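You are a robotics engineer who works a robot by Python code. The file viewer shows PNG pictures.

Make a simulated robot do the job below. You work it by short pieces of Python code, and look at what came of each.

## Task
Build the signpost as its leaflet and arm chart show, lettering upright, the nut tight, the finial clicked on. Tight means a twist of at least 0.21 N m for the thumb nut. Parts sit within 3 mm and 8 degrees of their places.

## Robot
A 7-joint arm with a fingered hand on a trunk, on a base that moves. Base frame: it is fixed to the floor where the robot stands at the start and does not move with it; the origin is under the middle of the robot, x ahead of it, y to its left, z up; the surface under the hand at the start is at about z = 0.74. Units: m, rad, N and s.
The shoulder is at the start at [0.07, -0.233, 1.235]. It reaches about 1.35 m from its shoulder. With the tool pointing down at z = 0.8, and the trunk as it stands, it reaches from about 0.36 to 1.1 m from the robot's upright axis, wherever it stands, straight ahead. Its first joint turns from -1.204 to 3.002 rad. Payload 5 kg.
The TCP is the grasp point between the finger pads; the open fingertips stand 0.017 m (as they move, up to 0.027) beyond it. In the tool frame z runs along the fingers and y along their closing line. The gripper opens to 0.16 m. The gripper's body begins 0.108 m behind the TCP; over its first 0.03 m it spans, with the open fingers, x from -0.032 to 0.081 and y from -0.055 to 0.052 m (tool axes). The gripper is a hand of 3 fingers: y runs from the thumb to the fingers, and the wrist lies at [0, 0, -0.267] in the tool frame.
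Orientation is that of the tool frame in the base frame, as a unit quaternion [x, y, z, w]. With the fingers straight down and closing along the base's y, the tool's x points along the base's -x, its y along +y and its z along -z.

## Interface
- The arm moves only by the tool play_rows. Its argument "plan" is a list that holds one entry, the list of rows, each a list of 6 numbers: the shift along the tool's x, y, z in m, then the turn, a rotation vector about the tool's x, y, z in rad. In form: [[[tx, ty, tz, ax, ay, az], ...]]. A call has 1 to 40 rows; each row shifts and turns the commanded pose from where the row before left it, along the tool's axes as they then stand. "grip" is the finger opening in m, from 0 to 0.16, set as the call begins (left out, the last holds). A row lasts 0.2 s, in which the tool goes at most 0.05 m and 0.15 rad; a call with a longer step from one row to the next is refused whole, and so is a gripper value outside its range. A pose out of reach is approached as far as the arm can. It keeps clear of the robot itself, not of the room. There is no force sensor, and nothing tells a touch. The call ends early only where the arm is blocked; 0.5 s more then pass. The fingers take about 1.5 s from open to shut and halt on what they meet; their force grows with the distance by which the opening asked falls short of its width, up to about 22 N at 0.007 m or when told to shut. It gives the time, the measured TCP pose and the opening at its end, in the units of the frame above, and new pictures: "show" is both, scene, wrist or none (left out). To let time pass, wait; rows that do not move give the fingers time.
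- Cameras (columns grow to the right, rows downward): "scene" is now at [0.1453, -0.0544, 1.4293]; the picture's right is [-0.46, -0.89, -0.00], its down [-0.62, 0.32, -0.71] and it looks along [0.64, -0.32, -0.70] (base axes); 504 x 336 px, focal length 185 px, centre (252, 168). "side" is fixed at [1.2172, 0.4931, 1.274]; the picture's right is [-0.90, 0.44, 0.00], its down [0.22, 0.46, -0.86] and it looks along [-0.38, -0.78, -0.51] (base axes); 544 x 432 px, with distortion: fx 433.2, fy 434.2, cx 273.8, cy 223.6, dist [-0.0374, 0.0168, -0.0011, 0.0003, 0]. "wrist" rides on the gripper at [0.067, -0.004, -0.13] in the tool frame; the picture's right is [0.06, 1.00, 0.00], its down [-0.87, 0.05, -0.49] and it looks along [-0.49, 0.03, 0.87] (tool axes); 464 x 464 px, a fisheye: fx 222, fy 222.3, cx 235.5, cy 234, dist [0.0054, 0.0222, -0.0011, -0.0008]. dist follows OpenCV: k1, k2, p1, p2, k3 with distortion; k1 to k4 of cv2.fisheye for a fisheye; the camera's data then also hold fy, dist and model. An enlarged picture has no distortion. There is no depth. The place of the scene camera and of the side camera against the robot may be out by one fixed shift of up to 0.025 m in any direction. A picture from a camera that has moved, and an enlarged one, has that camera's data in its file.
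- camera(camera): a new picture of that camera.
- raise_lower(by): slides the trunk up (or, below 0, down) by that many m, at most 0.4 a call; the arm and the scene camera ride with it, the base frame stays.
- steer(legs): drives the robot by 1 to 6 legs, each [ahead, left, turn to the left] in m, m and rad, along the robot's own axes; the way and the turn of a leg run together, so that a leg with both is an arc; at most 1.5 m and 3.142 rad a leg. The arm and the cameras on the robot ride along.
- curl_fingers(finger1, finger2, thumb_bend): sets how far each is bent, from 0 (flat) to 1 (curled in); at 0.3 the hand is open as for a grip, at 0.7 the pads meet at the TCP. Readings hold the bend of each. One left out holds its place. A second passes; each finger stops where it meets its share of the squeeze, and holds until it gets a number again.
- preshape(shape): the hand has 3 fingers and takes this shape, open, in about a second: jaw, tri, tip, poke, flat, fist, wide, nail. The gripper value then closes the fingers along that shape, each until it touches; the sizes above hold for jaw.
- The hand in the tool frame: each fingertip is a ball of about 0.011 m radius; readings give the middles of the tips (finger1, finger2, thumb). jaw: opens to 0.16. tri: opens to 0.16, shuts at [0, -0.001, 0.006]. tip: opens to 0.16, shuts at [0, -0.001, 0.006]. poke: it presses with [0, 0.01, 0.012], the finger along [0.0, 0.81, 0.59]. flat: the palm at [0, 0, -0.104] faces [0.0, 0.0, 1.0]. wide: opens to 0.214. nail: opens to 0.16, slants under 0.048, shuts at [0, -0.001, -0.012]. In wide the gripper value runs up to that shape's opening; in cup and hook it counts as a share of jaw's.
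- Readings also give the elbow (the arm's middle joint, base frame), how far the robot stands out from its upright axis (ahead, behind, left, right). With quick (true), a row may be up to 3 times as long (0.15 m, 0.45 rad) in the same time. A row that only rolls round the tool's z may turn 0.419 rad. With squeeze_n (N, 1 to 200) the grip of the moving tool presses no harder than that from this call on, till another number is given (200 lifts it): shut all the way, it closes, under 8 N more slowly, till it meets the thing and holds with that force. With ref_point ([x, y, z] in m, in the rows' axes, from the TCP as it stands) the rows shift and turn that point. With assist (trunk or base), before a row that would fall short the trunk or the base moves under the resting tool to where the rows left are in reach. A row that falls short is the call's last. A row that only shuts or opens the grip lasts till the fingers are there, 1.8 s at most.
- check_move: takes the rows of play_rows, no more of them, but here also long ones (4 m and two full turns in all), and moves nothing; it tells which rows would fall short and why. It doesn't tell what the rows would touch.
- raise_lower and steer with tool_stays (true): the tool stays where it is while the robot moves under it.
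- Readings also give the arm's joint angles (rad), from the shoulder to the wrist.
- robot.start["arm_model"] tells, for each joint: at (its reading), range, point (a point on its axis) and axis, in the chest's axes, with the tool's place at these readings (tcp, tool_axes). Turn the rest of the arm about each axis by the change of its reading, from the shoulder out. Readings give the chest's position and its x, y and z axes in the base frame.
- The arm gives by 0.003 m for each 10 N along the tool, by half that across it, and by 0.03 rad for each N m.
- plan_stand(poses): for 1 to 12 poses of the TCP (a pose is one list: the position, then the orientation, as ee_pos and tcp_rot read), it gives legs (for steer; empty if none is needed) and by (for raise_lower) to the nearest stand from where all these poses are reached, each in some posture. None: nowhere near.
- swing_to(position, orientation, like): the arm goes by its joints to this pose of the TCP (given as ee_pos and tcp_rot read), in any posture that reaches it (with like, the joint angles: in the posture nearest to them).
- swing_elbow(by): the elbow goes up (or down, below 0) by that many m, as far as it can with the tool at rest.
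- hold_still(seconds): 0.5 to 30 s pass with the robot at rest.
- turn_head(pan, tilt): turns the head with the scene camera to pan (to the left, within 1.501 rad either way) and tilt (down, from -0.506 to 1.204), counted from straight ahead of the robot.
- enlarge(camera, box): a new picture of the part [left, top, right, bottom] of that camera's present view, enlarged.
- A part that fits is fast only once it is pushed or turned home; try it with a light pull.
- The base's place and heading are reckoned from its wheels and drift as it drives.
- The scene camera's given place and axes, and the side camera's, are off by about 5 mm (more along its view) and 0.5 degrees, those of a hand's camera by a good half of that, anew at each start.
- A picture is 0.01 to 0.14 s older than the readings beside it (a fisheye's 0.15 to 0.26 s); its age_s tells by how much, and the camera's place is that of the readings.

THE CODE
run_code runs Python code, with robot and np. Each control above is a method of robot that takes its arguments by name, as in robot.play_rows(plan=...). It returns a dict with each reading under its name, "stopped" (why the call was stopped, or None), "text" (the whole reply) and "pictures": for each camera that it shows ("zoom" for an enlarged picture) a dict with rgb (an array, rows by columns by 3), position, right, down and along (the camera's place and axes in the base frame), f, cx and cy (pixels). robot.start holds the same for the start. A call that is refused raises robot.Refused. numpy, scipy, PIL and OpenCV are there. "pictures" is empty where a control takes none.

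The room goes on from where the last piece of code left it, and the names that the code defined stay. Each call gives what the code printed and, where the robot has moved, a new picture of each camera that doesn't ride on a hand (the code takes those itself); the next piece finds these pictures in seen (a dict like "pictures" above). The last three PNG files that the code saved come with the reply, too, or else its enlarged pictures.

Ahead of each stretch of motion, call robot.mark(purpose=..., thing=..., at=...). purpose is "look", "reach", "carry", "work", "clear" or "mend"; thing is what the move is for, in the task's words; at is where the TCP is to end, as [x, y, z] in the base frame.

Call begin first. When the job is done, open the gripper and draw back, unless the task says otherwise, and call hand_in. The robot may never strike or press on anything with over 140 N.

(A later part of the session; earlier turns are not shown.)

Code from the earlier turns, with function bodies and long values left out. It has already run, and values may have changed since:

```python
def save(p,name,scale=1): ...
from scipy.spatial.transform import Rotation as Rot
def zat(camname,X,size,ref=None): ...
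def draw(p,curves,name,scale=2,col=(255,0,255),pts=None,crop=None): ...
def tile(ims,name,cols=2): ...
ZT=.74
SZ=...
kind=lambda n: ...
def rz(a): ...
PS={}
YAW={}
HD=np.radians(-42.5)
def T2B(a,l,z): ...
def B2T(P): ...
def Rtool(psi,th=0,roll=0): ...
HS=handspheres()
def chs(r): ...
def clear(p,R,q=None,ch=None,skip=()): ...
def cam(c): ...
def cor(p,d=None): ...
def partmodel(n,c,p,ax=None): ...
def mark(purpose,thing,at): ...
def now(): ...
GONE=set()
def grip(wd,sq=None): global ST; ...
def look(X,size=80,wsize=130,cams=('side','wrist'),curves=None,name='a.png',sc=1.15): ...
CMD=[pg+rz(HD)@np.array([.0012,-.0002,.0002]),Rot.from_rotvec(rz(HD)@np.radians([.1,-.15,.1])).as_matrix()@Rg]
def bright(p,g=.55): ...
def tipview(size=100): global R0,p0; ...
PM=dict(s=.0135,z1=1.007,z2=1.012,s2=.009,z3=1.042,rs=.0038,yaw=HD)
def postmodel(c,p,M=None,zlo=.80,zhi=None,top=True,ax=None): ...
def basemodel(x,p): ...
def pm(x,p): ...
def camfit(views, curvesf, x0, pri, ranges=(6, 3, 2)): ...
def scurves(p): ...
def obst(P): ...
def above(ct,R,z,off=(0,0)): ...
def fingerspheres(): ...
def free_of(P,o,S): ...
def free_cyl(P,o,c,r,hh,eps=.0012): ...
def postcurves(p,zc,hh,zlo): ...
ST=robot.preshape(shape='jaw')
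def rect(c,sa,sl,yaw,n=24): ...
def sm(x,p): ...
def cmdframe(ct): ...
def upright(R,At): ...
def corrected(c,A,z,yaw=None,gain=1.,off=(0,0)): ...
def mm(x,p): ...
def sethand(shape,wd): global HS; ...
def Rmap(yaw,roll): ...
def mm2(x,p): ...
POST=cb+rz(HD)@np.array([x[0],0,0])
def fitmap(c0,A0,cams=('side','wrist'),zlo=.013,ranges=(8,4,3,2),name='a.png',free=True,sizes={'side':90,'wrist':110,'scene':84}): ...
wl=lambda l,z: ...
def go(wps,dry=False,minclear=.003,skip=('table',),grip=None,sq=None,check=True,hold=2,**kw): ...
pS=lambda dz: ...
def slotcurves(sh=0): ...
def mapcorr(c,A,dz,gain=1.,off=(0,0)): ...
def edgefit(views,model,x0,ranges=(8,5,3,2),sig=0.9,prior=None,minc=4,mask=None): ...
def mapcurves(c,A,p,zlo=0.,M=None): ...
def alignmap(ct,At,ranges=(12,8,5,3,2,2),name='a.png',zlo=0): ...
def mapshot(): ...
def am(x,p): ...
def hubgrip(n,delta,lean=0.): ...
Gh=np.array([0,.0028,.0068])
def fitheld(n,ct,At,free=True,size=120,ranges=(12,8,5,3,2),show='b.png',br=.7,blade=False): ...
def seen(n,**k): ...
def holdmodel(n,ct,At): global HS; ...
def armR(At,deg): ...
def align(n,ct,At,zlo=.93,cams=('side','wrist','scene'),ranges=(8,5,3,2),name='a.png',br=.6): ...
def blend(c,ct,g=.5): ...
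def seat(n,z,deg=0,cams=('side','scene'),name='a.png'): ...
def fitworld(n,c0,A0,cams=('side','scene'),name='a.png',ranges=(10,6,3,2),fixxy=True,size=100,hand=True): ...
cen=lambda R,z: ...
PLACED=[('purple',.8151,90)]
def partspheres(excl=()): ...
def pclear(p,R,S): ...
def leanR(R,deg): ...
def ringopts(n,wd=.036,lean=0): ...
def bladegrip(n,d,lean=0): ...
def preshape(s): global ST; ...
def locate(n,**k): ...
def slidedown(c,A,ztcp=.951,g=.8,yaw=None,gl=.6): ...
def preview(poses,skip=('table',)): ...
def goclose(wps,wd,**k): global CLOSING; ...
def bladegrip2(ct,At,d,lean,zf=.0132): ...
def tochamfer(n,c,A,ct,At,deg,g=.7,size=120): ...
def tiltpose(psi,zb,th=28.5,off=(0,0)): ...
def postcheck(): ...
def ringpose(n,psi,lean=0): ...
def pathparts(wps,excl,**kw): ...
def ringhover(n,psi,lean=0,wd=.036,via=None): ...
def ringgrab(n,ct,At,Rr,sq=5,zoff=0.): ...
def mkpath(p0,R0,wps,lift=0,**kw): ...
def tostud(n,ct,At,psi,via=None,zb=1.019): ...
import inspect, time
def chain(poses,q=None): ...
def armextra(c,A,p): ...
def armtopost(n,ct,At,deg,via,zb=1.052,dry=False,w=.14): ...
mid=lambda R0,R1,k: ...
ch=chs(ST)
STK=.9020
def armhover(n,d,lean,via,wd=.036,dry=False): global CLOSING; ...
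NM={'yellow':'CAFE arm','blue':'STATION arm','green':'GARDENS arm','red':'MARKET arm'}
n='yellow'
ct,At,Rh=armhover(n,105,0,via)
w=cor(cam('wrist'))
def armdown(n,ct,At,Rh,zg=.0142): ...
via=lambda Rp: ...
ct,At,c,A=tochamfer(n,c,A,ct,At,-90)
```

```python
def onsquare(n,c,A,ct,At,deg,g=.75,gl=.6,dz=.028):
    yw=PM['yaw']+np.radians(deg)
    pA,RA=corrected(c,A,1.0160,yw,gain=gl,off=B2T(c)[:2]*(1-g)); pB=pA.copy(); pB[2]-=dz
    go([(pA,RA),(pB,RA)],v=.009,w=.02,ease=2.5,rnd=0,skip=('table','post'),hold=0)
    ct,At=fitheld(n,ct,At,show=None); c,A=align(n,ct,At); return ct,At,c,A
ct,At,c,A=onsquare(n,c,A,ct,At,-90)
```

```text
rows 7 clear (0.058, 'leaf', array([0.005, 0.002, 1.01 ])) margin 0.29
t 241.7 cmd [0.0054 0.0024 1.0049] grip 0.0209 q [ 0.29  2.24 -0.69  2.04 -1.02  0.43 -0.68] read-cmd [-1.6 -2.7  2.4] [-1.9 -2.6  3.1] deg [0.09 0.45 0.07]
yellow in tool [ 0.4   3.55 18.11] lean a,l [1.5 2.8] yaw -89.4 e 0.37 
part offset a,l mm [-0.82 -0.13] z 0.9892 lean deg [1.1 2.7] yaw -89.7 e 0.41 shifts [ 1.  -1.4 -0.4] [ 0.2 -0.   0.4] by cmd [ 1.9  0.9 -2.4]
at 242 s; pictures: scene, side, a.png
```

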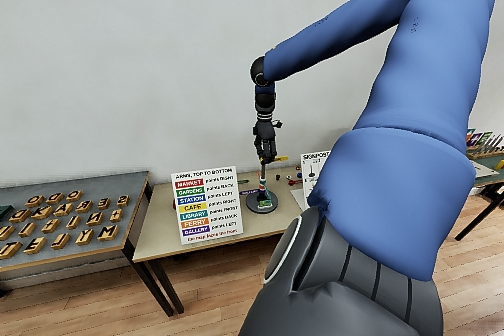

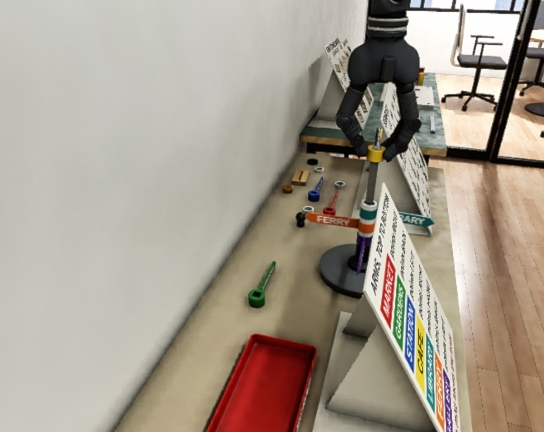

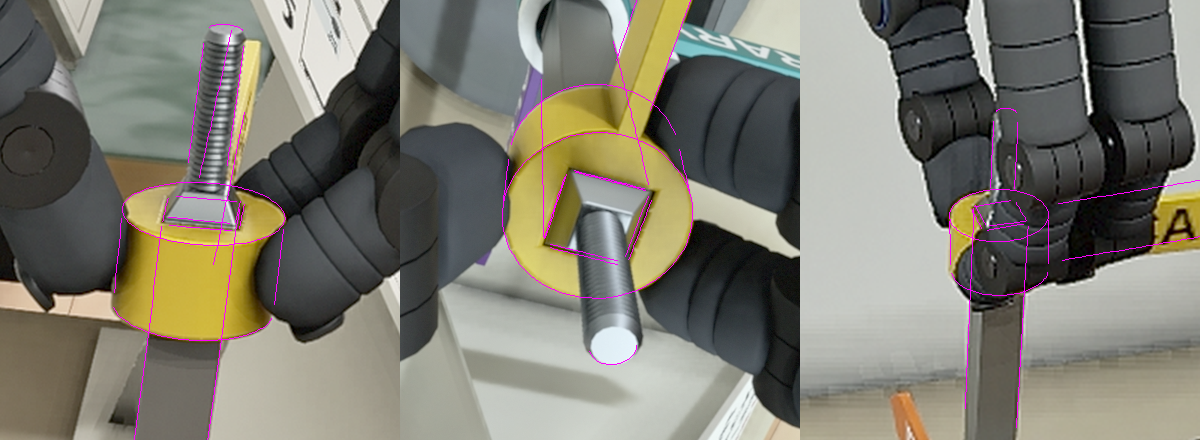

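```python
def lowerhub(c,A,ztcp,gl=.5):
    cm=c+A[:,2]*.01; dR=Rot.from_rotvec(gl*np.cross(A[:,2],[0,0,1.])).as_matrix()
    pA=cm+dR@(CMD[0]-cm)-[0,0,.012]; RA=dR@CMD[1]; pB=pA.copy(); pB[2]=ztcp
    go([(pA,RA),(pB,RA)],v=.012,w=.02,ease=2.5,rnd=0,skip=('table','post'),hold=0)
lowerhub(c,A,.951)
ct,At=fitheld(n,ct,At,show=None)
grip(.044); sethand('jaw',.044)
yw=PM['yaw']-np.pi/2
c,A=fitworld(n,T2B(0,0,.934),rz(yw),cams=('side','scene','wrist'))
```

```text
rows 8 clear (0.058, 'leaf', array([0.005, 0.002, 1.003])) margin 0.34
t 243.6 cmd [0.0053 0.0022 0.951 ] grip 0.0209 q [ 0.3   2.17 -0.76  2.05 -0.96  0.34 -0.67] read-cmd [-1.5 -2.   1.9] [-0.1 -3.4  1. ] deg [0.03 0.28 0.1 ]
yellow in tool [ 0.25  3.57 18.47] lean a,l [1.  1.8] yaw -89.3 e 0.36 
t 244.8 grip 0.0447 bend [0.59, 0.59, 0.58] tips [[14.7, 32.1, 6.3], [-15.1, 32.0, 5.0], [0.8, -34.7, 5.5]] tcp [0.0037 0.0007 0.9529] None
yellow at [-0.0017  0.0009  0.9311] lean [0.3 1.1] yaw -89.8 e 0.47
at 245 s; pictures: scene, side
```

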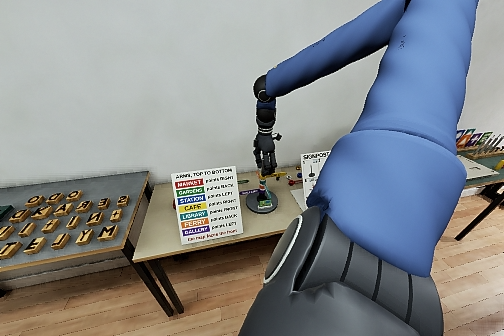

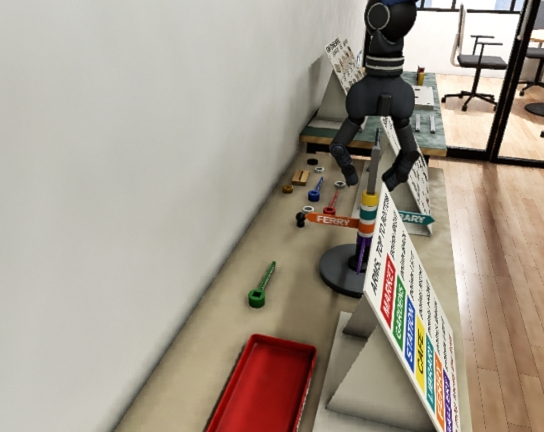

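```python
c,A=fitworld(n,T2B(0,0,STK),rz(yw),cams=('side','scene'))
PLACED.append(('yellow',STK,-90))
for r in ('r2','r3','r1'):
    print(r,[o for o in ringopts(r) if o[1]>=4])
```

```text
yellow at [0.     0.0003 0.9011] lean [-1.4 -2.5] yaw -90.1 e 0.49
r2 [(-150, 4), (-30, 7), (-25, 12), (-20, 14), (-15, 10), (-10, 6), (15, 5), (20, 9), (25, 13), (30, 13), (35, 10), (40, 6)]
r3 [(-220, 6), (45, 6)]
r1 [(-270, 7), (-120, 5), (-115, 9), (-110, 14), (-105, 14), (-100, 13), (-95, 12), (-90, 12), (-85, 12), (-80, 13), (-75, 8), (-70, 4), (75, 4), (80, 8), (85, 10)]
at 245 s; pictures: a.png
```

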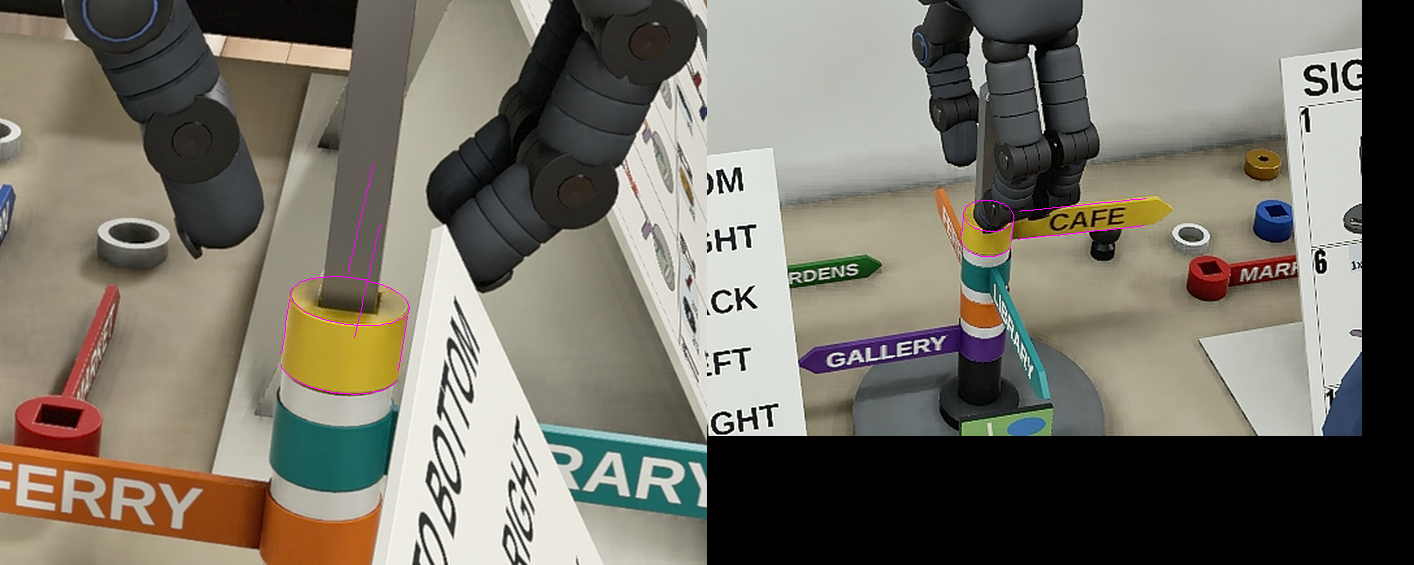

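```python
STK=.9215
mark('clear','CAFE arm',CMD[0]); preshape('nail')
pr,Rr=ringpose('r1',-100,0)
via=[(T2B(.004,-.004,1.03),CMD[1]),(T2B(.11,-.13,1.08),mid(CMD[1],Rr,.5)),(T2B(.172,-.41,.97),Rr)]
mark('reach','spacer ring',pr)
ct,At,Rr=ringhover('r1',-100,0,.036,via)
```

```text
parts 0.0226
rows 23 clear (0.012, 'post', array([0.005, 0.002, 0.959])) margin 0.28
t 250.9 cmd [ 0.1847 -0.4783  0.7753] grip 0.0355 q [ 0.32  1.78 -1.42  0.87 -0.71  0.78 -1.04] read-cmd [-3.7 -3.2 -0.4] [-2.4 -3.2 -0.8] deg [ 0.01  0.21 -0.08]
r1 in tool [-3.09 -0.69 33.99] lean a,l [ 0. -0.] yaw  e 0.3 
[ 0.1859 -0.4753  0.7413] [ 0.1827 -0.4779  0.7397]
at 251 s; pictures: scene, side, b.png
```

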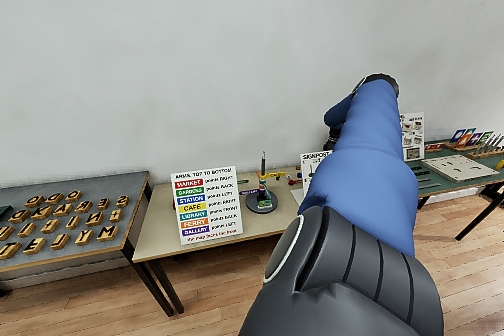

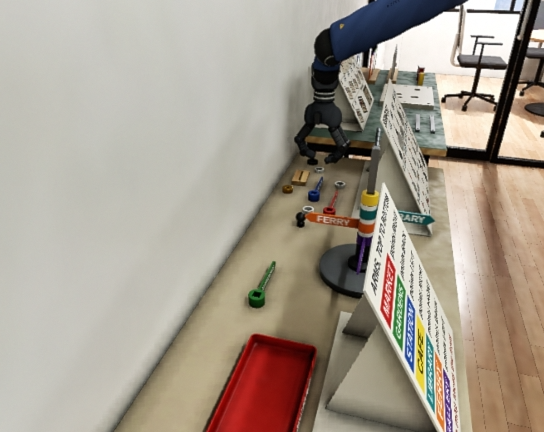

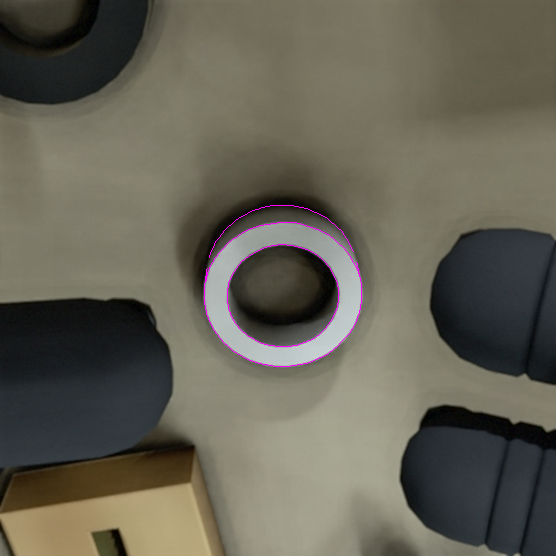

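```python
cc,_=locate('cap',show='a.png'); p0,Rt=now(); print(B2T(p0+Rt@cc),B2T(cmdframe(cc)),B2T(PS['cap']))
ct,At=ringgrab('r1',ct,At,Rr)
```

```text
cap in tool [ 47.35 -42.76  33.3 ] lean a,l [0. 0.] yaw  e 0.27 
[ 0.2147 -0.5355  0.7415] [ 0.2186 -0.5323  0.742 ] [ 0.2155 -0.5347  0.7397]
rows 6 clear (0.01, 'wall', array([ 0.188, -0.476,  0.755])) margin 0.75
t 252.9 cmd [ 0.1879 -0.4757  0.7405] grip 0.0355 q [ 0.32  1.74 -1.43  0.84 -0.68  0.78 -1.02] read-cmd [-3.3 -1.6  0.9] [-3.3 -3.   1.5] deg [-0.05  0.15  0.04]
r1 in tool [0.41 2.36 0.81] lean a,l [-0.1  0. ] yaw  e 0.31 
[[0.0156, 0.0291, -0.0113], [-0.0147, 0.0283, -0.0122], [-0.0003, -0.0299, -0.0131]]
t 254.4 grip 0.0175 bend [0.71, 0.71, 0.55] tips [[15.5, 18.6, -10.7], [-15.1, 18.8, -12.7], [0.1, -22.0, -13.4]] tcp [ 0.1845 -0.4774  0.7417] None
r1 in tool [-0.12  0.93  1.55] lean a,l [-0.4 -0.3] yaw  e 0.22
at 254 s; pictures: scene, side, a.png, b.png
```

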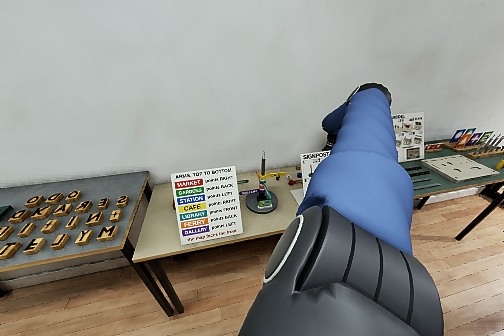

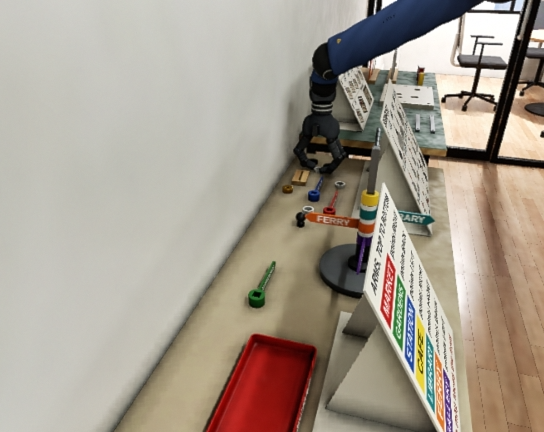

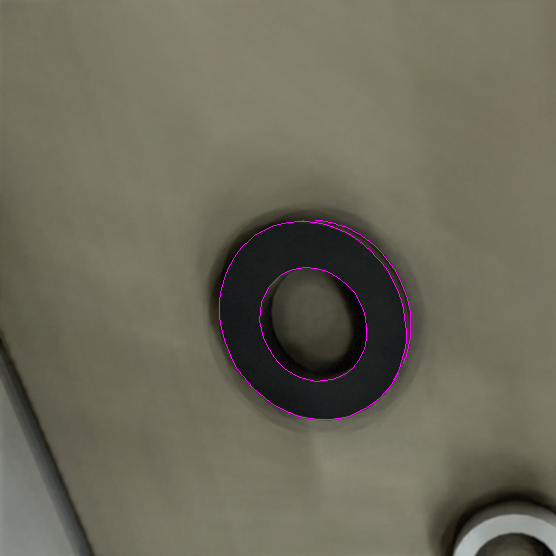

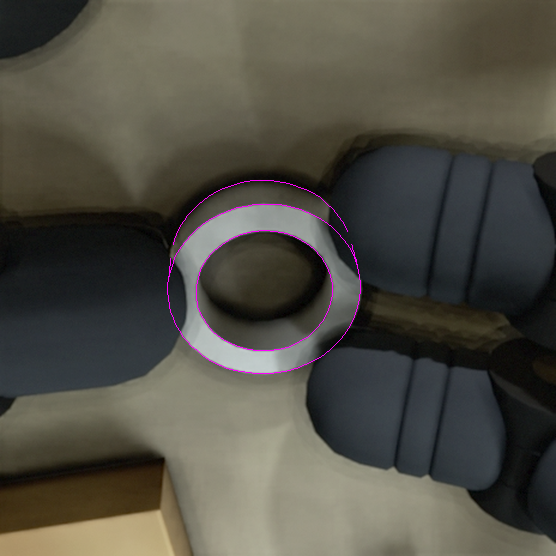

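```python
HSk=HS.copy()
def armopts(n,deg,ds,leans=(0,),ztcp=.951):
    sethand('jaw',.036); S=partspheres((n,)); 
    for d in ds:
      for lean in leans:
        Rh=hubgrip(n,d,lean); ph=PS[n]+[0,0,.0145]-Rh@Gh
        qs=[]
        psi=(np.degrees(YAW[n]-HD)+d+270+180)%360-180
        q,e=chain(mkpath(*CMD,[(CMD[0]+[0,0,.2],CMD[1]),(ph+[0,0,.25],mid(CMD[1],Rh,.5)),(ph+[0,0,.2],Rh),(ph,Rh)]))
        cl=min(clear(ph+[0,0,z],Rh,q if z==0 else None,ch,skip=('table',)) for z in (0,.05,.1,.2))
        Rp=armR(Rh.T@rz(YAW[n]),deg); dy=(np.radians(deg)+PM['yaw']-YAW[n]+np.pi)%(2*np.pi)-np.pi
        for t in (dy,dy-np.sign(dy)*2*np.pi):
            if abs(t)>3.5: continue
            q2,e2=chain(mkpath(ph,Rh,[(ph+[0,0,.3],Rh),(T2B(.08,B2T(ph)[1]/2,1.08),rz(t/2)@Rh),(T2B(0,0,1.08),Rp),(T2B(0,0,ztcp),Rp)]),q)
            qs.append((round(np.degrees(t)),q2[6].round(2),round(e2,3)))
        print(d,lean,'psi',round(psi),cl,round(pclear(ph,Rh,S),3),'q7',q[6].round(2),round(e,4),qs)
ch=chs(ST)
armopts('blue',90,(-110,-90,-70,-50,-38,38,60,90,110))
HS=HSk
```

```text
-110 0 psi 69 (0.05, 'wall') 0.011 q7 -3.0 0.0 [(-179, np.float64(0.01), np.float64(0.0)), (181, np.float64(-3.0), np.float64(0.843))]
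-90 0 psi 89 (0.046, 'leaf') 0.01 q7 1.99 0.0 [(-179, np.float64(3.0), np.float64(0.878)), (181, np.float64(-0.46), np.float64(0.0))]
-70 0 psi 109 (0.049, 'leaf') 0.011 q7 1.65 0.0 [(-179, np.float64(3.0), np.float64(0.782)), (181, np.float64(-0.81), np.float64(0.0))]
-50 0 psi 129 (0.054, 'wall') 0.017 q7 1.31 0.0 [(-179, np.float64(3.0), np.float64(0.659)), (181, np.float64(-1.16), np.float64(0.0))]
-38 0 psi 141 (0.06, 'leaf') 0.018 q7 1.11 0.0 [(-179, np.float64(3.0), np.float64(0.587)), (181, np.float64(-1.37), np.float64(0.0))]
38 0 psi -143 (0.063, 'wall') 0.012 q7 -0.15 0.0 [(-179, np.float64(3.0), np.float64(0.16)), (181, np.float64(-2.6), np.float64(0.0))]
60 0 psi -121 (0.053, 'wall') 0.008 q7 -0.5 0.0 [(-179, np.float64(3.0), np.float64(0.04)), (181, np.float64(-2.93), np.float64(0.0))]
90 0 psi -91 (0.044, 'wall') 0.009 q7 -0.96 0.0 [(-179, np.float64(2.63), np.float64(0.0)), (181, np.float64(-3.0), np.float64(0.138))]
110 0 psi -71 (0.047, 'wall') 0.008 q7 -1.26 0.0 [(-179, np.float64(2.28), np.float64(0.0)), (181, np.float64(-3.0), np.float64(0.314))]
at 254 s; pictures: none, as the robot has not moved
```

```python
Rp=upright(Rtool(-165),At)
via=[(T2B(.175,-.45,.87),CMD[1]),(T2B(.135,-.26,1.05),mid(CMD[1],Rp,.45)),(T2B(.04,-.07,1.09),mid(CMD[1],Rp,.92))]
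print(min(clear(p,R,skip=('table',)) for p,R in mkpath(*CMD,via,rnd=.025,ease=4,lift=2,w=.14)))
mark('carry','spacer ring',T2B(0,0,.951))
ct,At,c,A=tostud('r1',ct,At,-165,via)
```

```text
(0.013, 'wall')
parts 0.0217
rows 23 clear (0.003, 'post', array([ 0.   , -0.   ,  1.025])) margin 0.11
t 260.3 cmd [ 0.     -0.      1.0205] grip 0.0156 q [ 0.41  2.19 -0.68  2.03 -1.15  0.43  0.83] read-cmd [ 0.  -2.5  3.1] [ 0.3 -1.2  2.8] deg [-0.1   0.31 -0.09]
r1 in tool [ 7.31  0.16 -9.07] lean a,l [8.3 9.2] yaw  e 1.2 
part offset a,l mm [-7.51 -2.31] z 1.0311 lean deg [8.  9.2] yaw -23.3 e 0.3 shifts [ 0.5 -2.2  1.5] [0.1 0.1 0.2] by cmd [-7.  -1.8 -1.4]
at 260 s; pictures: scene, side, a.png
```

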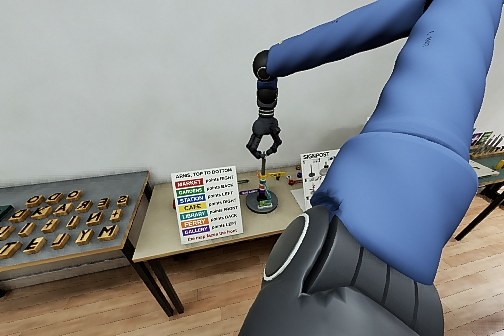

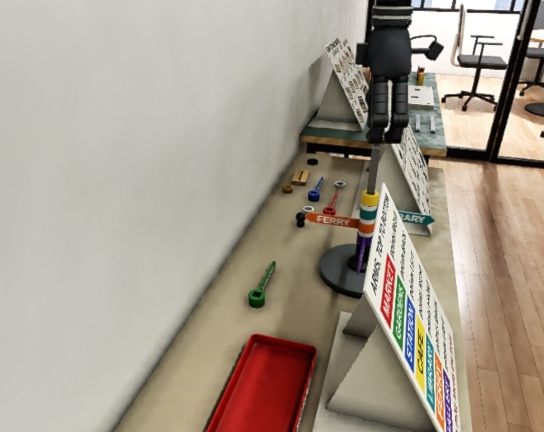

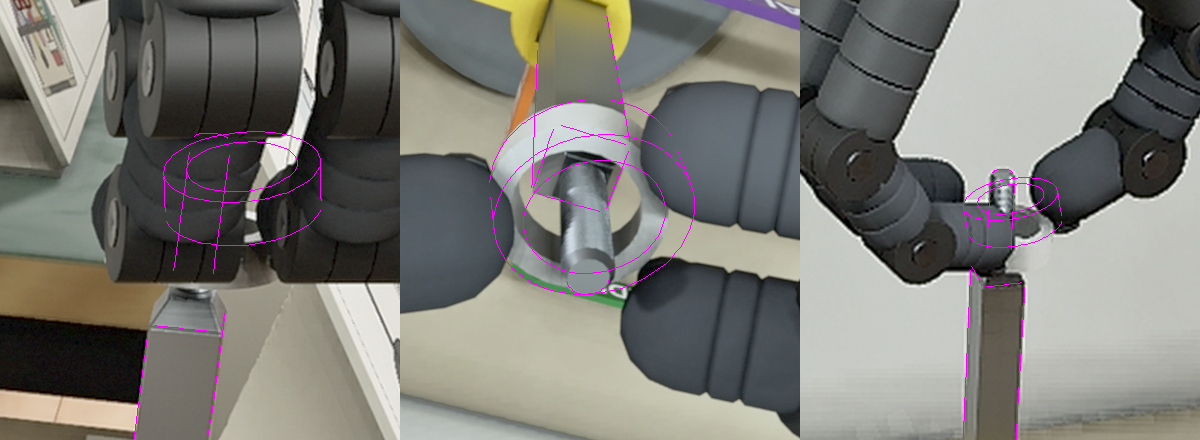

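```python
p0,Rt=now(); At0=Rt.T@np.eye(3); res=[]
for z in (.001,.004,.007):
    for y in (0,-.002):
        res.append(fitheld('r1',np.array([0,y,z]),At0,ranges=(8,5,3,2),show=None))
print(ST['fingertips'])
ct,At=fitheld('r1',np.array([0,-.001,.004]),At0,ranges=(8,5,3,2),show='b.png',size=100)
L=look(T2B(0,0,1.025),size=50,cams=('side','scene'))
```

```text
r1 in tool [ 3.1  -0.4  -1.83] lean a,l [ 2.8 -1.3] yaw  e 0.67 
r1 in tool [ 2.18 -0.47 -0.29] lean a,l [ 1.  -4.7] yaw  e 0.52 
r1 in tool [ 0.51 -0.35  4.31] lean a,l [ 2.2 -4.9] yaw  e 0.24 
r1 in tool [ 0.47 -0.32  4.36] lean a,l [ 2.1 -5.1] yaw  e 0.22 
r1 in tool [ 0.5  -0.33  4.3 ] lean a,l [ 2.1 -4.9] yaw  e 0.23 
r1 in tool [ 0.48 -0.34  4.31] lean a,l [ 2.1 -4.9] yaw  e 0.23 
[[0.0152, 0.0169, -0.0116], [-0.0146, 0.0167, -0.0119], [-0.0004, -0.0235, -0.0122]]
r1 in tool [ 0.47 -0.33  4.31] lean a,l [ 2.1 -5. ] yaw  e 0.26
at 260 s; pictures: b.png, a.png
```

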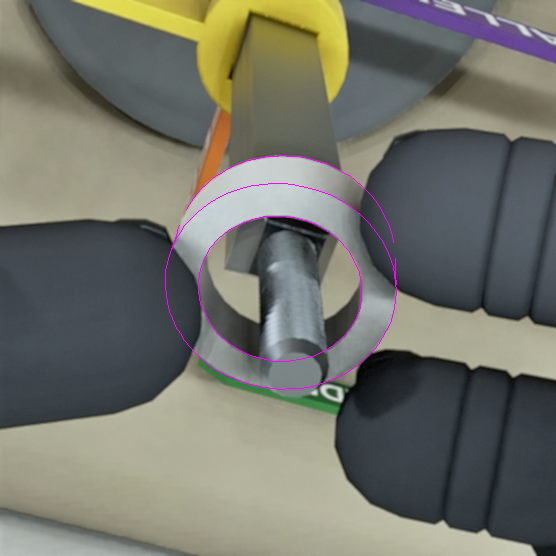

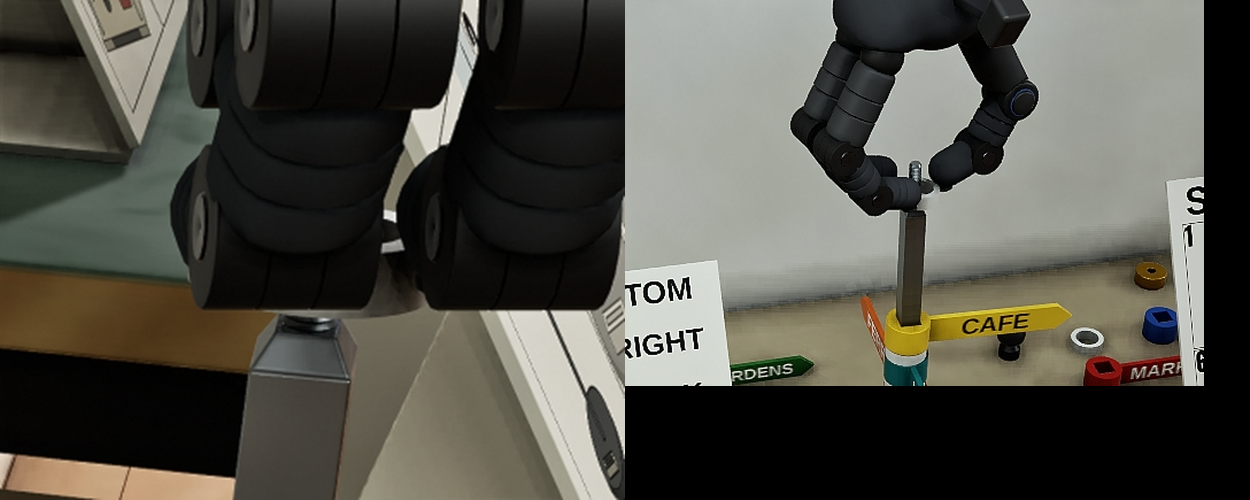

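```python
c,A=align('r1',ct,At)
assert np.linalg.norm(B2T(c)[:2])<.004 and abs(c[2]-1.018)<.004
pA,RA=corrected(c,A,1.0160,None,gain=.8,off=B2T(c)[:2]*.25); pB=pA.copy(); pB[2]=.951
go([(pA,RA),(pB,RA)],v=.012,w=.03,ease=2.5,rnd=0,skip=('table','post'),hold=0)
ct2,At2=fitheld('r1',ct,At)
```

```text
part offset a,l mm [-1.5  -0.89] z 1.0188 lean deg [ 2.4 -5.1] yaw 42.0 e 0.23 shifts [ 1.  -2.   0.5] [0.1 0.  0.2] by cmd [-0.4 -0.4 -2.6]
rows 11 clear (0.047, 'chart', array([0.001, 0.001, 0.959])) margin 0.3
t 262.9 cmd [0.0011 0.0008 0.951 ] grip 0.0101 q [ 0.35  2.12 -0.71  2.06 -1.12  0.26  0.88] read-cmd [ 1.6 -1.7  2.5] [-0.4 -2.1  2.1] deg [0.01 0.12 0.25]
r1 in tool [ 2.93 -0.23 -1.03] lean a,l [3.4 2.9] yaw  e 0.93
at 263 s; pictures: scene, side, a.png, b.png
```

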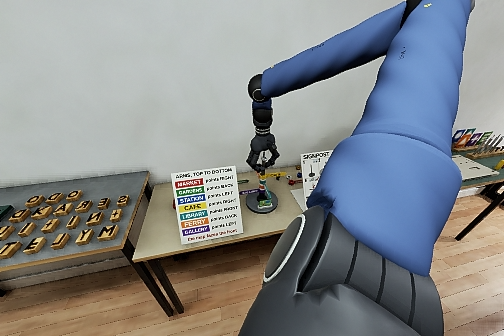

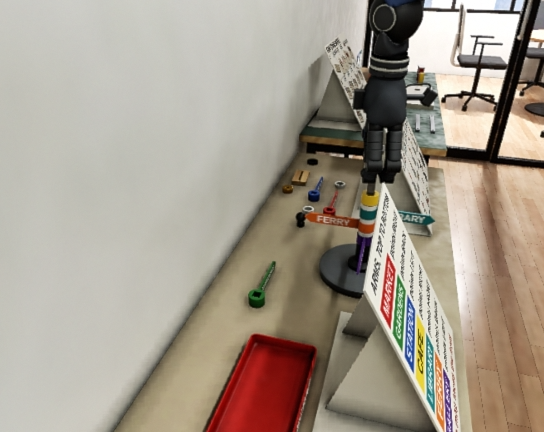

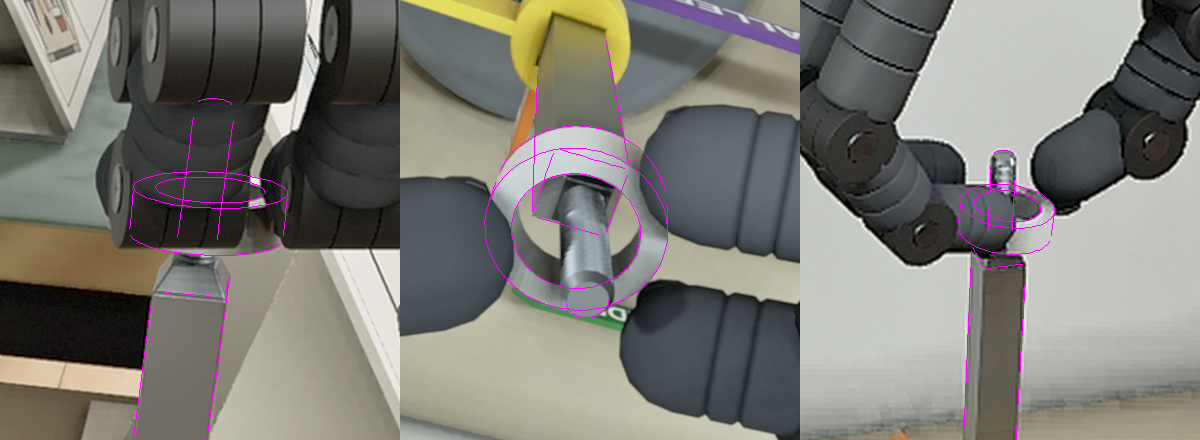

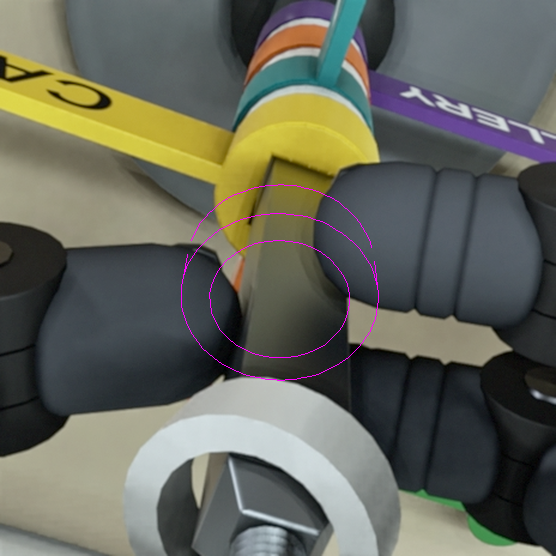

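```python
best_=None
for lean in ((0,0),(8,0),(-8,0),(0,8),(0,-8)):
    A0=Rot.from_rotvec(rz(HD)@np.radians([-lean[1],lean[0],0])).as_matrix()
    c,A=fitworld('r1',T2B(0,0,1.0),A0,cams=('side','scene','wrist'),size=60,name='b.png')
L=look(T2B(0,0,1.0),size=60,wsize=160,cams=('side','scene','wrist'))
```

```text
r1 at [ 0.001  -0.      0.9996] lean [-3.6 -3.8] yaw 42.1 e 0.72
r1 at [-0.001  -0.0009  1.0019] lean [ 6.2 -2.3] yaw 42.4 e 0.82
r1 at [-0.0004  0.      1.0007] lean [-7.2 -2. ] yaw 42.2 e 0.67
r1 at [0.0017 0.0008 0.9985] lean [-0.  10.7] yaw 41.6 e 0.81
r1 at [0.0008 0.0004 1.    ] lean [-5.7 -9.5] yaw 42.2 e 0.74
at 263 s; pictures: a.png
```

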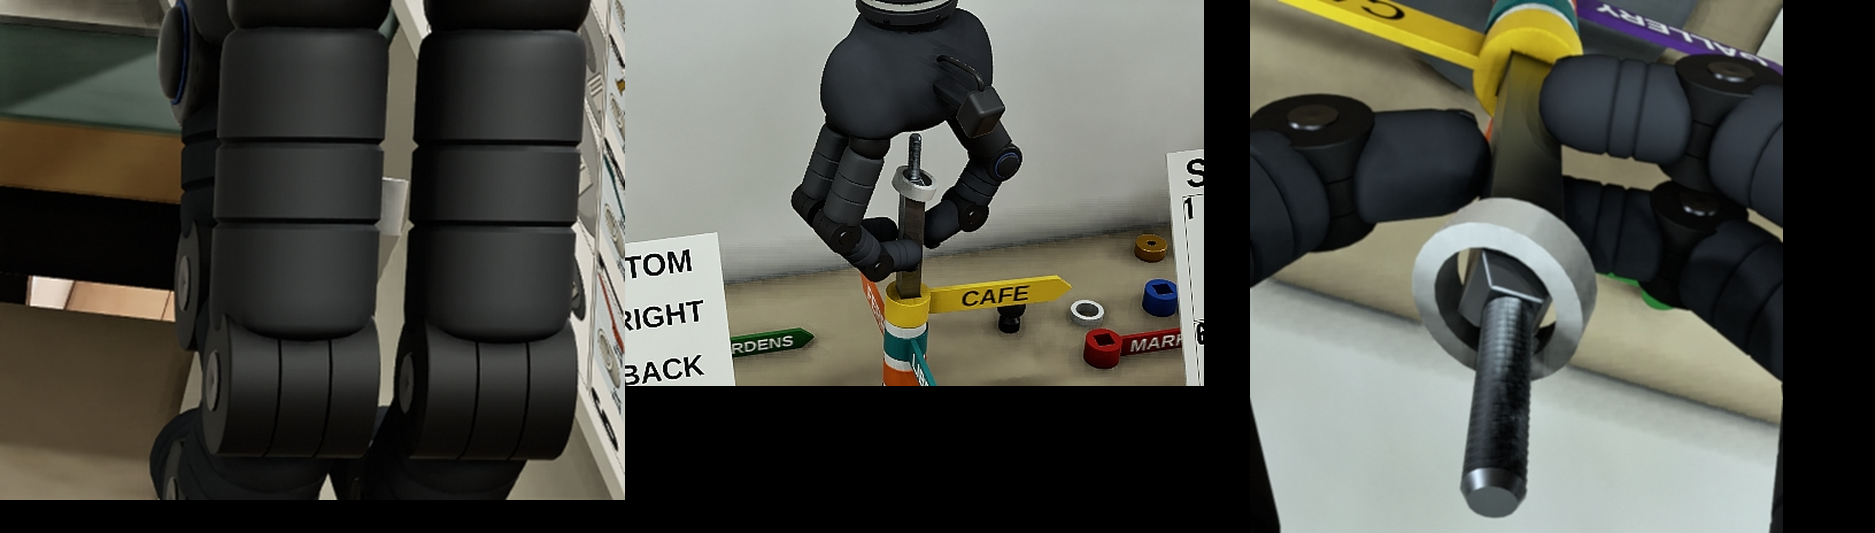

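```python
def fitfree(n,c0,A0,cams=('scene','wrist'),name='a.png',ranges=(10,6,3,2),wsize=150,ssize=60):
    FS=fingerspheres(); r,hh,_=SZ[kind(n)]
    V=[bright(cor(zat(cn,c0+[0,0,hh/2],{'side':ssize,'scene':84,'wrist':wsize}[cn],cor(cam(cn)))),.8) for cn in cams]
    ps=lambda x:(c0+x[:3],Rot.from_rotvec(x[3:6]).as_matrix()@A0)
    m=lambda x,p:[k+(x[6:9] if p['cam']=='wrist' else 0) for k in partmodel(n,ps(x)[0],p,ps(x)[1])]
    mask=lambda P,p,x:free_of(P,p['position'],FS)&free_cyl(P,p['position'],POST+[0,0,1.01],.004,.035)
    x,e,E=edgefit(V,m,np.zeros(9),ranges=ranges,prior=lambda x:np.r_[x[:3]/.01,x[3:5]/.2,x[5]/1e-4,x[6:]/.001],mask=mask)
    if name: tile([draw(p,m(x,p),None,1.3) for p in V],name,len(V))
    c,A=ps(x); print(n,'at',B2T(c),'mid',B2T(c+A[:,2]*hh/2),'lean',np.degrees(np.arcsin(A[:,2]@rz(HD)))[:2].round(1),'e',round(e,2),'wshift',(x[6:]@rz(HD)*1000).round(1)); return c,A,e
out=[]
for z in (1.004,1.007):
  for lean in ((0,-15),(8,-15),(-8,-15),(0,-22)):
    A0=Rot.from_rotvec(rz(HD)@np.radians([-lean[1],lean[0],0])).as_matrix()
    out.append(fitfree('r1',T2B(0,0,z+.0045)-A0[:,2]*.0045,A0,name=None,ranges=(16,10,6,3,2)))
c,A,e=min(out,key=lambda o:o[2]); c,A,e=fitfree('r1',c,A,ranges=(4,2))
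print(ST['fingertips'],ST['bend']); postcheck()
```

```text
r1 at [ 0.0024 -0.0002  1.0036] mid [ 0.0023 -0.0016  1.0078] lean [ -0.1 -18.7] e 0.23 wshift [ 0.3  1.1 -0.2]
r1 at [ 0.0023 -0.0002  1.0036] mid [ 0.0023 -0.0016  1.0079] lean [ -0.1 -18.7] e 0.22 wshift [ 0.3  1.1 -0.2]
r1 at [ 0.0046 -0.0003  1.0048] mid [ 0.0023 -0.0018  1.0084] lean [-30.8 -19.6] e 0.56 wshift [-0.1  1.4 -0.7]
r1 at [ 0.0024 -0.0002  1.0036] mid [ 0.0024 -0.0017  1.0078] lean [ -0.2 -18.7] e 0.21 wshift [ 0.3  1.2 -0.3]
r1 at [ 0.0024 -0.0002  1.0036] mid [ 0.0023 -0.0016  1.0078] lean [ -0.1 -18.6] e 0.2 wshift [ 0.3  1.2 -0.3]
r1 at [ 0.0023 -0.0002  1.0036] mid [ 0.0023 -0.0016  1.0079] lean [ -0.1 -18.8] e 0.23 wshift [ 0.3  1.2 -0.2]
r1 at [ 0.0024 -0.0002  1.0036] mid [ 0.0024 -0.0016  1.0078] lean [ -0.2 -18.8] e 0.21 wshift [ 0.3  1.2 -0.2]
r1 at [ 0.0023 -0.0002  1.0036] mid [ 0.0023 -0.0016  1.0079] lean [ -0.1 -18.7] e 0.22 wshift [ 0.3  1.1 -0.2]
r1 at [ 0.0023 -0.0002  1.0036] mid [ 0.0023 -0.0016  1.0079] lean [ -0.  -18.6] e 0.2 wshift [ 0.3  1.1 -0.2]
[[0.0152, 0.0136, -0.0132], [-0.0145, 0.0129, -0.0127], [0.0002, -0.0175, -0.0141]] [0.74, 0.73, 0.58]
post moved mm [-7.39  2.51  6.63] 0.27
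at 263 s; pictures: a.png
```

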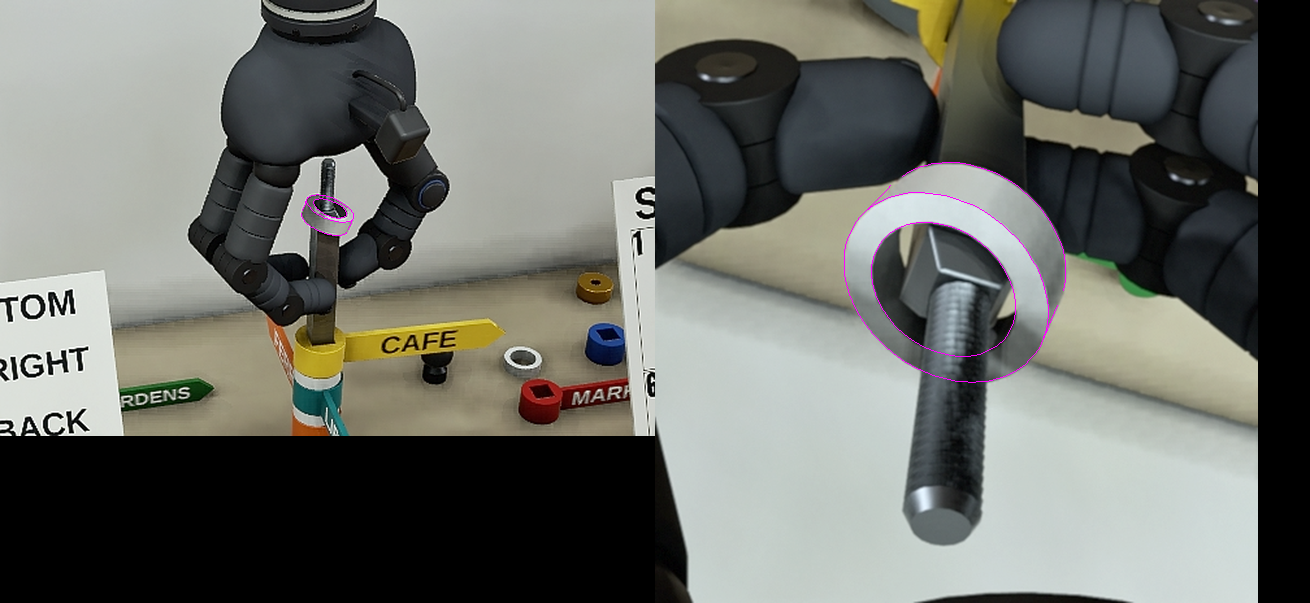

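```python
pU=T2B(.0008,.0012,.9795); RU=Rtool(-165)
mark('mend','spacer ring',pU)
grip(.015); sethand('nail',.015)
go([(T2B(.0008,.0012,.967),RU),(pU,RU)],v=.005,w=.025,ease=2,rnd=0,skip=('table','post'),hold=0)
print(ST['fingertips'])
L=look(T2B(0,0,1.0),size=60,wsize=160,cams=('scene','wrist'))
```

```text
t 263.7 grip 0.0137 bend [0.71, 0.71, 0.57] tips [[14.9, 18.4, -12.2], [-14.4, 17.8, -11.0], [-0.2, -18.9, -12.9]] tcp [ 0.001  -0.0016  0.9544] None
rows 8 clear (0.049, 'chart', array([0.001, 0.001, 0.953])) margin 0.35
t 265.6 cmd [0.0008 0.0012 0.9795] grip 0.0138 q [ 0.41  2.15 -0.73  2.05 -1.1   0.36  0.84] read-cmd [-0.6 -4.   2.2] [-1.5 -3.6  3.3] deg [-0.    0.39  0.25]
[[0.0149, 0.0184, -0.0122], [-0.0144, 0.0178, -0.011], [-0.0002, -0.0189, -0.0129]]
at 266 s; pictures: scene, side, a.png
```

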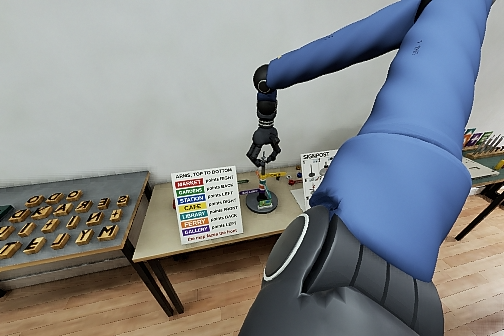

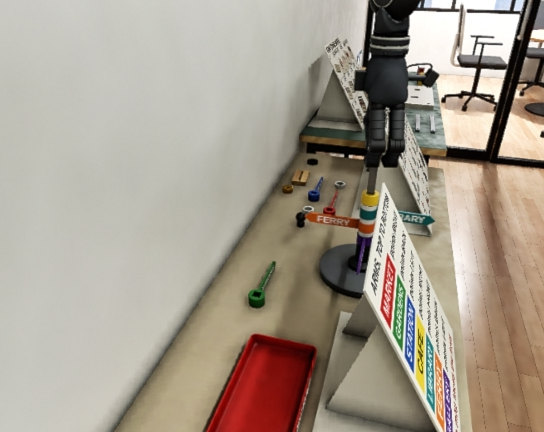

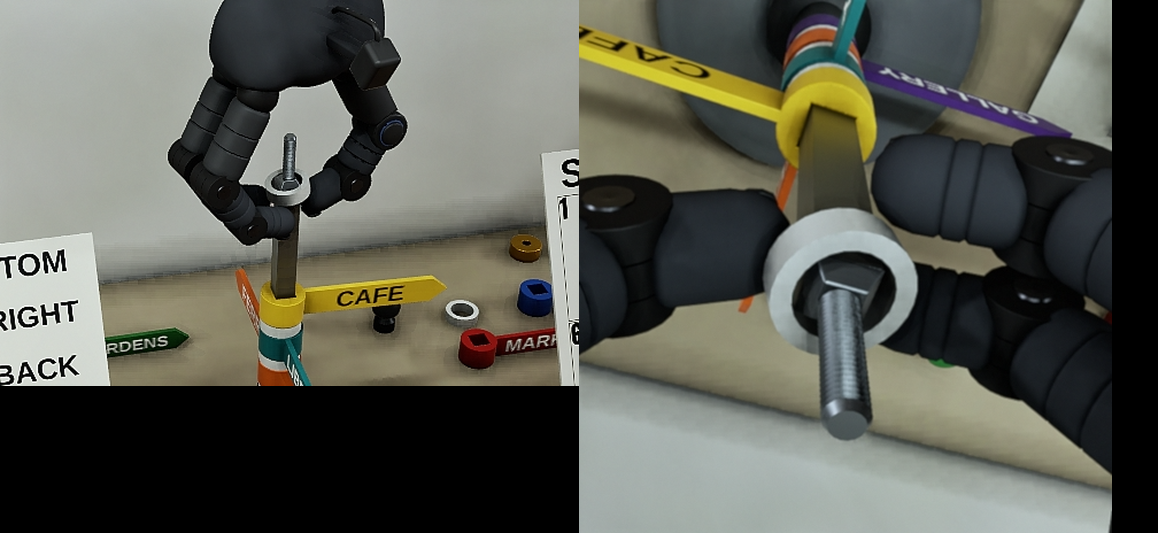

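```python
out=[]
for z in (1.004,1.007):
  for lean in ((0,0),(-8,-5),(0,-10)):
    A0=Rot.from_rotvec(rz(HD)@np.radians([-lean[1],lean[0],0])).as_matrix()
    out.append(fitfree('r1',T2B(0,0,z+.0045)-A0[:,2]*.0045,A0,name=None,ranges=(16,10,6,3,2),wsize=130))
c,A,e=min(out,key=lambda o:o[2]); c,A,e=fitfree('r1',c,A,ranges=(4,2),wsize=130)
```

```text
r1 at [ 0.0005 -0.0006  1.0023] mid [0.0003 0.0003 1.0067] lean [-1.9 10.4] e 0.25 wshift [ 0.4 -0.4  0.3]
r1 at [0.0008 0.0015 1.0033] mid [-0.0008  0.0005  1.0074] lean [-21.  -12.1] e 0.53 wshift [ 0.2 -1.1  1. ]
r1 at [ 0.0005 -0.0006  1.0023] mid [0.0004 0.0002 1.0067] lean [-1.9 10.6] e 0.26 wshift [ 0.4 -0.4  0.3]
r1 at [ 0.0005 -0.0006  1.0023] mid [0.0004 0.0002 1.0067] lean [-1.9 10.5] e 0.26 wshift [ 0.4 -0.4  0.3]
r1 at [ 0.0005 -0.0006  1.0023] mid [0.0004 0.0003 1.0067] lean [-2.  10.4] e 0.24 wshift [ 0.4 -0.4  0.3]
r1 at [ 0.0005 -0.0006  1.0023] mid [0.0003 0.0003 1.0067] lean [-1.8 10.5] e 0.24 wshift [ 0.3 -0.5  0.3]
r1 at [ 0.0005 -0.0006  1.0023] mid [0.0004 0.0002 1.0067] lean [-1.9 10.5] e 0.26 wshift [ 0.4 -0.4  0.3]
at 266 s; pictures: a.png
```

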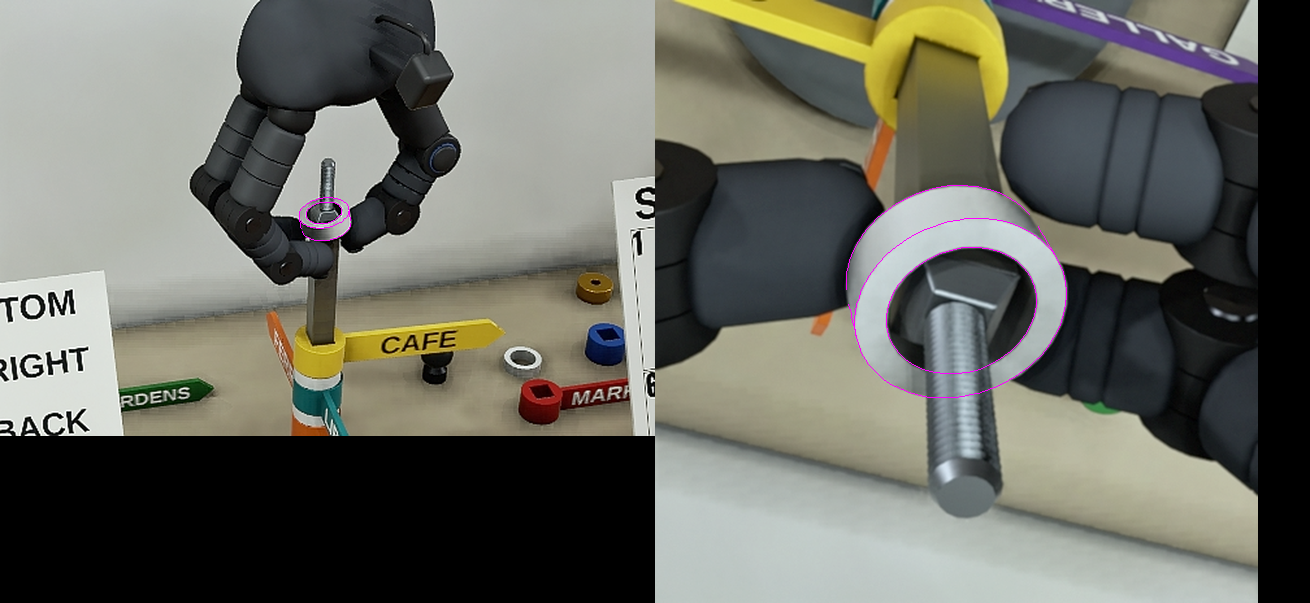

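```python
mark('clear','spacer ring',CMD[0])
preshape('jaw'); time.sleep(.6)
L=look(T2B(0,0,.97),size=120,wsize=200,cams=('side','scene','wrist'),name='b.png',sc=1)
```

```text
at 267 s; pictures: scene, side, b.png
```

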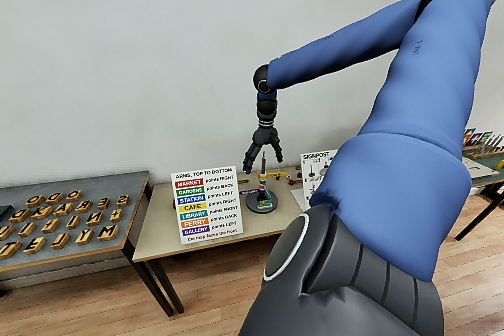

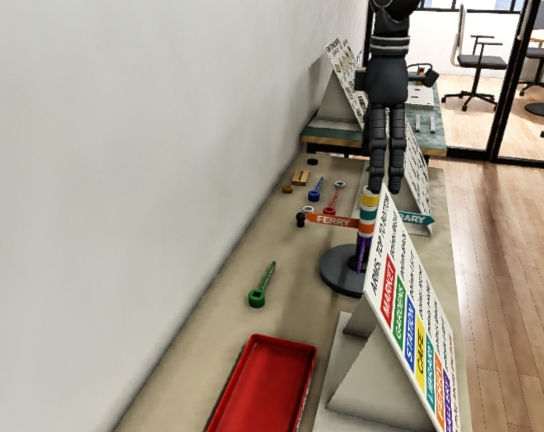

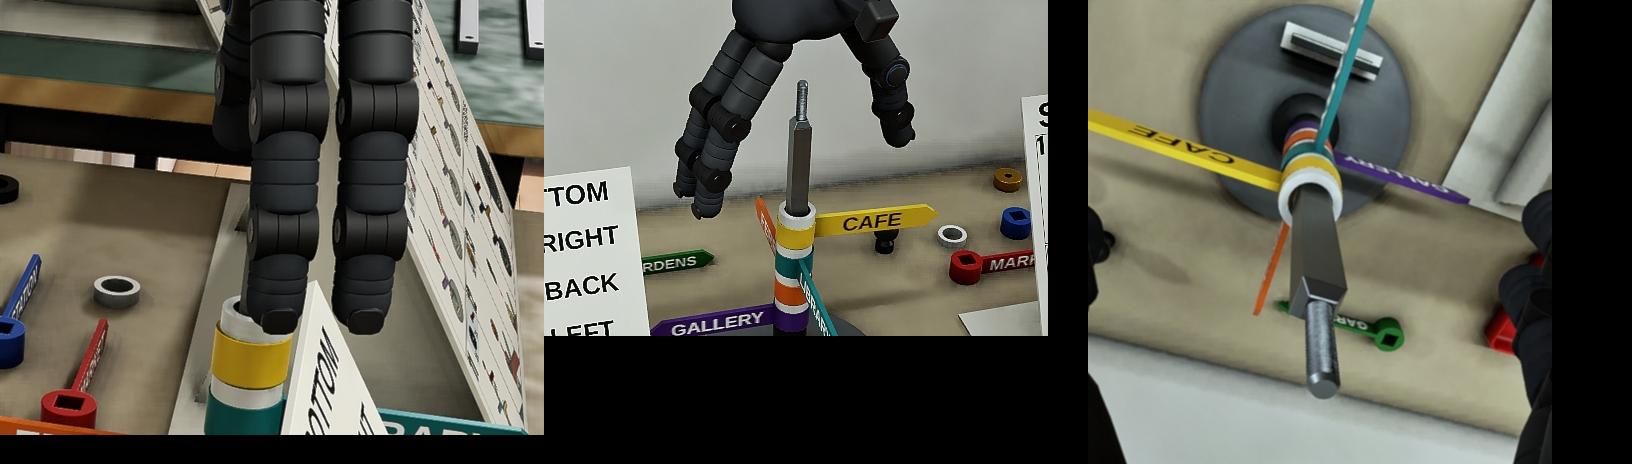

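```python
c,A=fitworld('r1',T2B(0,0,STK),np.eye(3),size=90,name='c.png')
n='blue'
via=lambda Rh,ph:[(T2B(.004,-.002,1.05),CMD[1]),(T2B(.10,-.11,1.07),mid(CMD[1],Rh,.6)),(T2B(.155,-.26,.95),Rh)]
ct,At,Rh=armhover(n,-50,0,via)
postcheck()
c,A=fitworld('r1',T2B(0,0,STK),np.eye(3),size=90)
```

```text
r1 at [-0.0006 -0.0001  0.921 ] lean [-0.1 -2.4] yaw 42.1 e 0.29
parts 0.017 end (0.054, 'wall') 0.017020694262437255
rows 18 clear (0.013, 'chart', array([0.001, 0.001, 0.988])) margin 0.23
t 271.2 cmd [ 0.1575 -0.2918  0.8013] grip 0.0362 q [ 0.53  1.91 -1.25  1.34 -0.95  0.43  1.39] read-cmd [-2.7 -2.   1.2] [-2.  -0.9  1.4] deg [0.09 0.45 0.13]
blue in tool [-0.66  6.64 61.04] lean a,l [-0. -0.] yaw -90.2 e 0.25 
[ 0.163  -0.2881  0.7403] [ 0.1596 -0.29    0.7397]
post moved mm [-0.03  0.3   0.07] 0.25
r1 at [-0.0007 -0.0001  0.9211] lean [-0.  -2.1] yaw 42.1 e 0.32
at 271 s; pictures: scene, side, c.png, b.png, a.png
```

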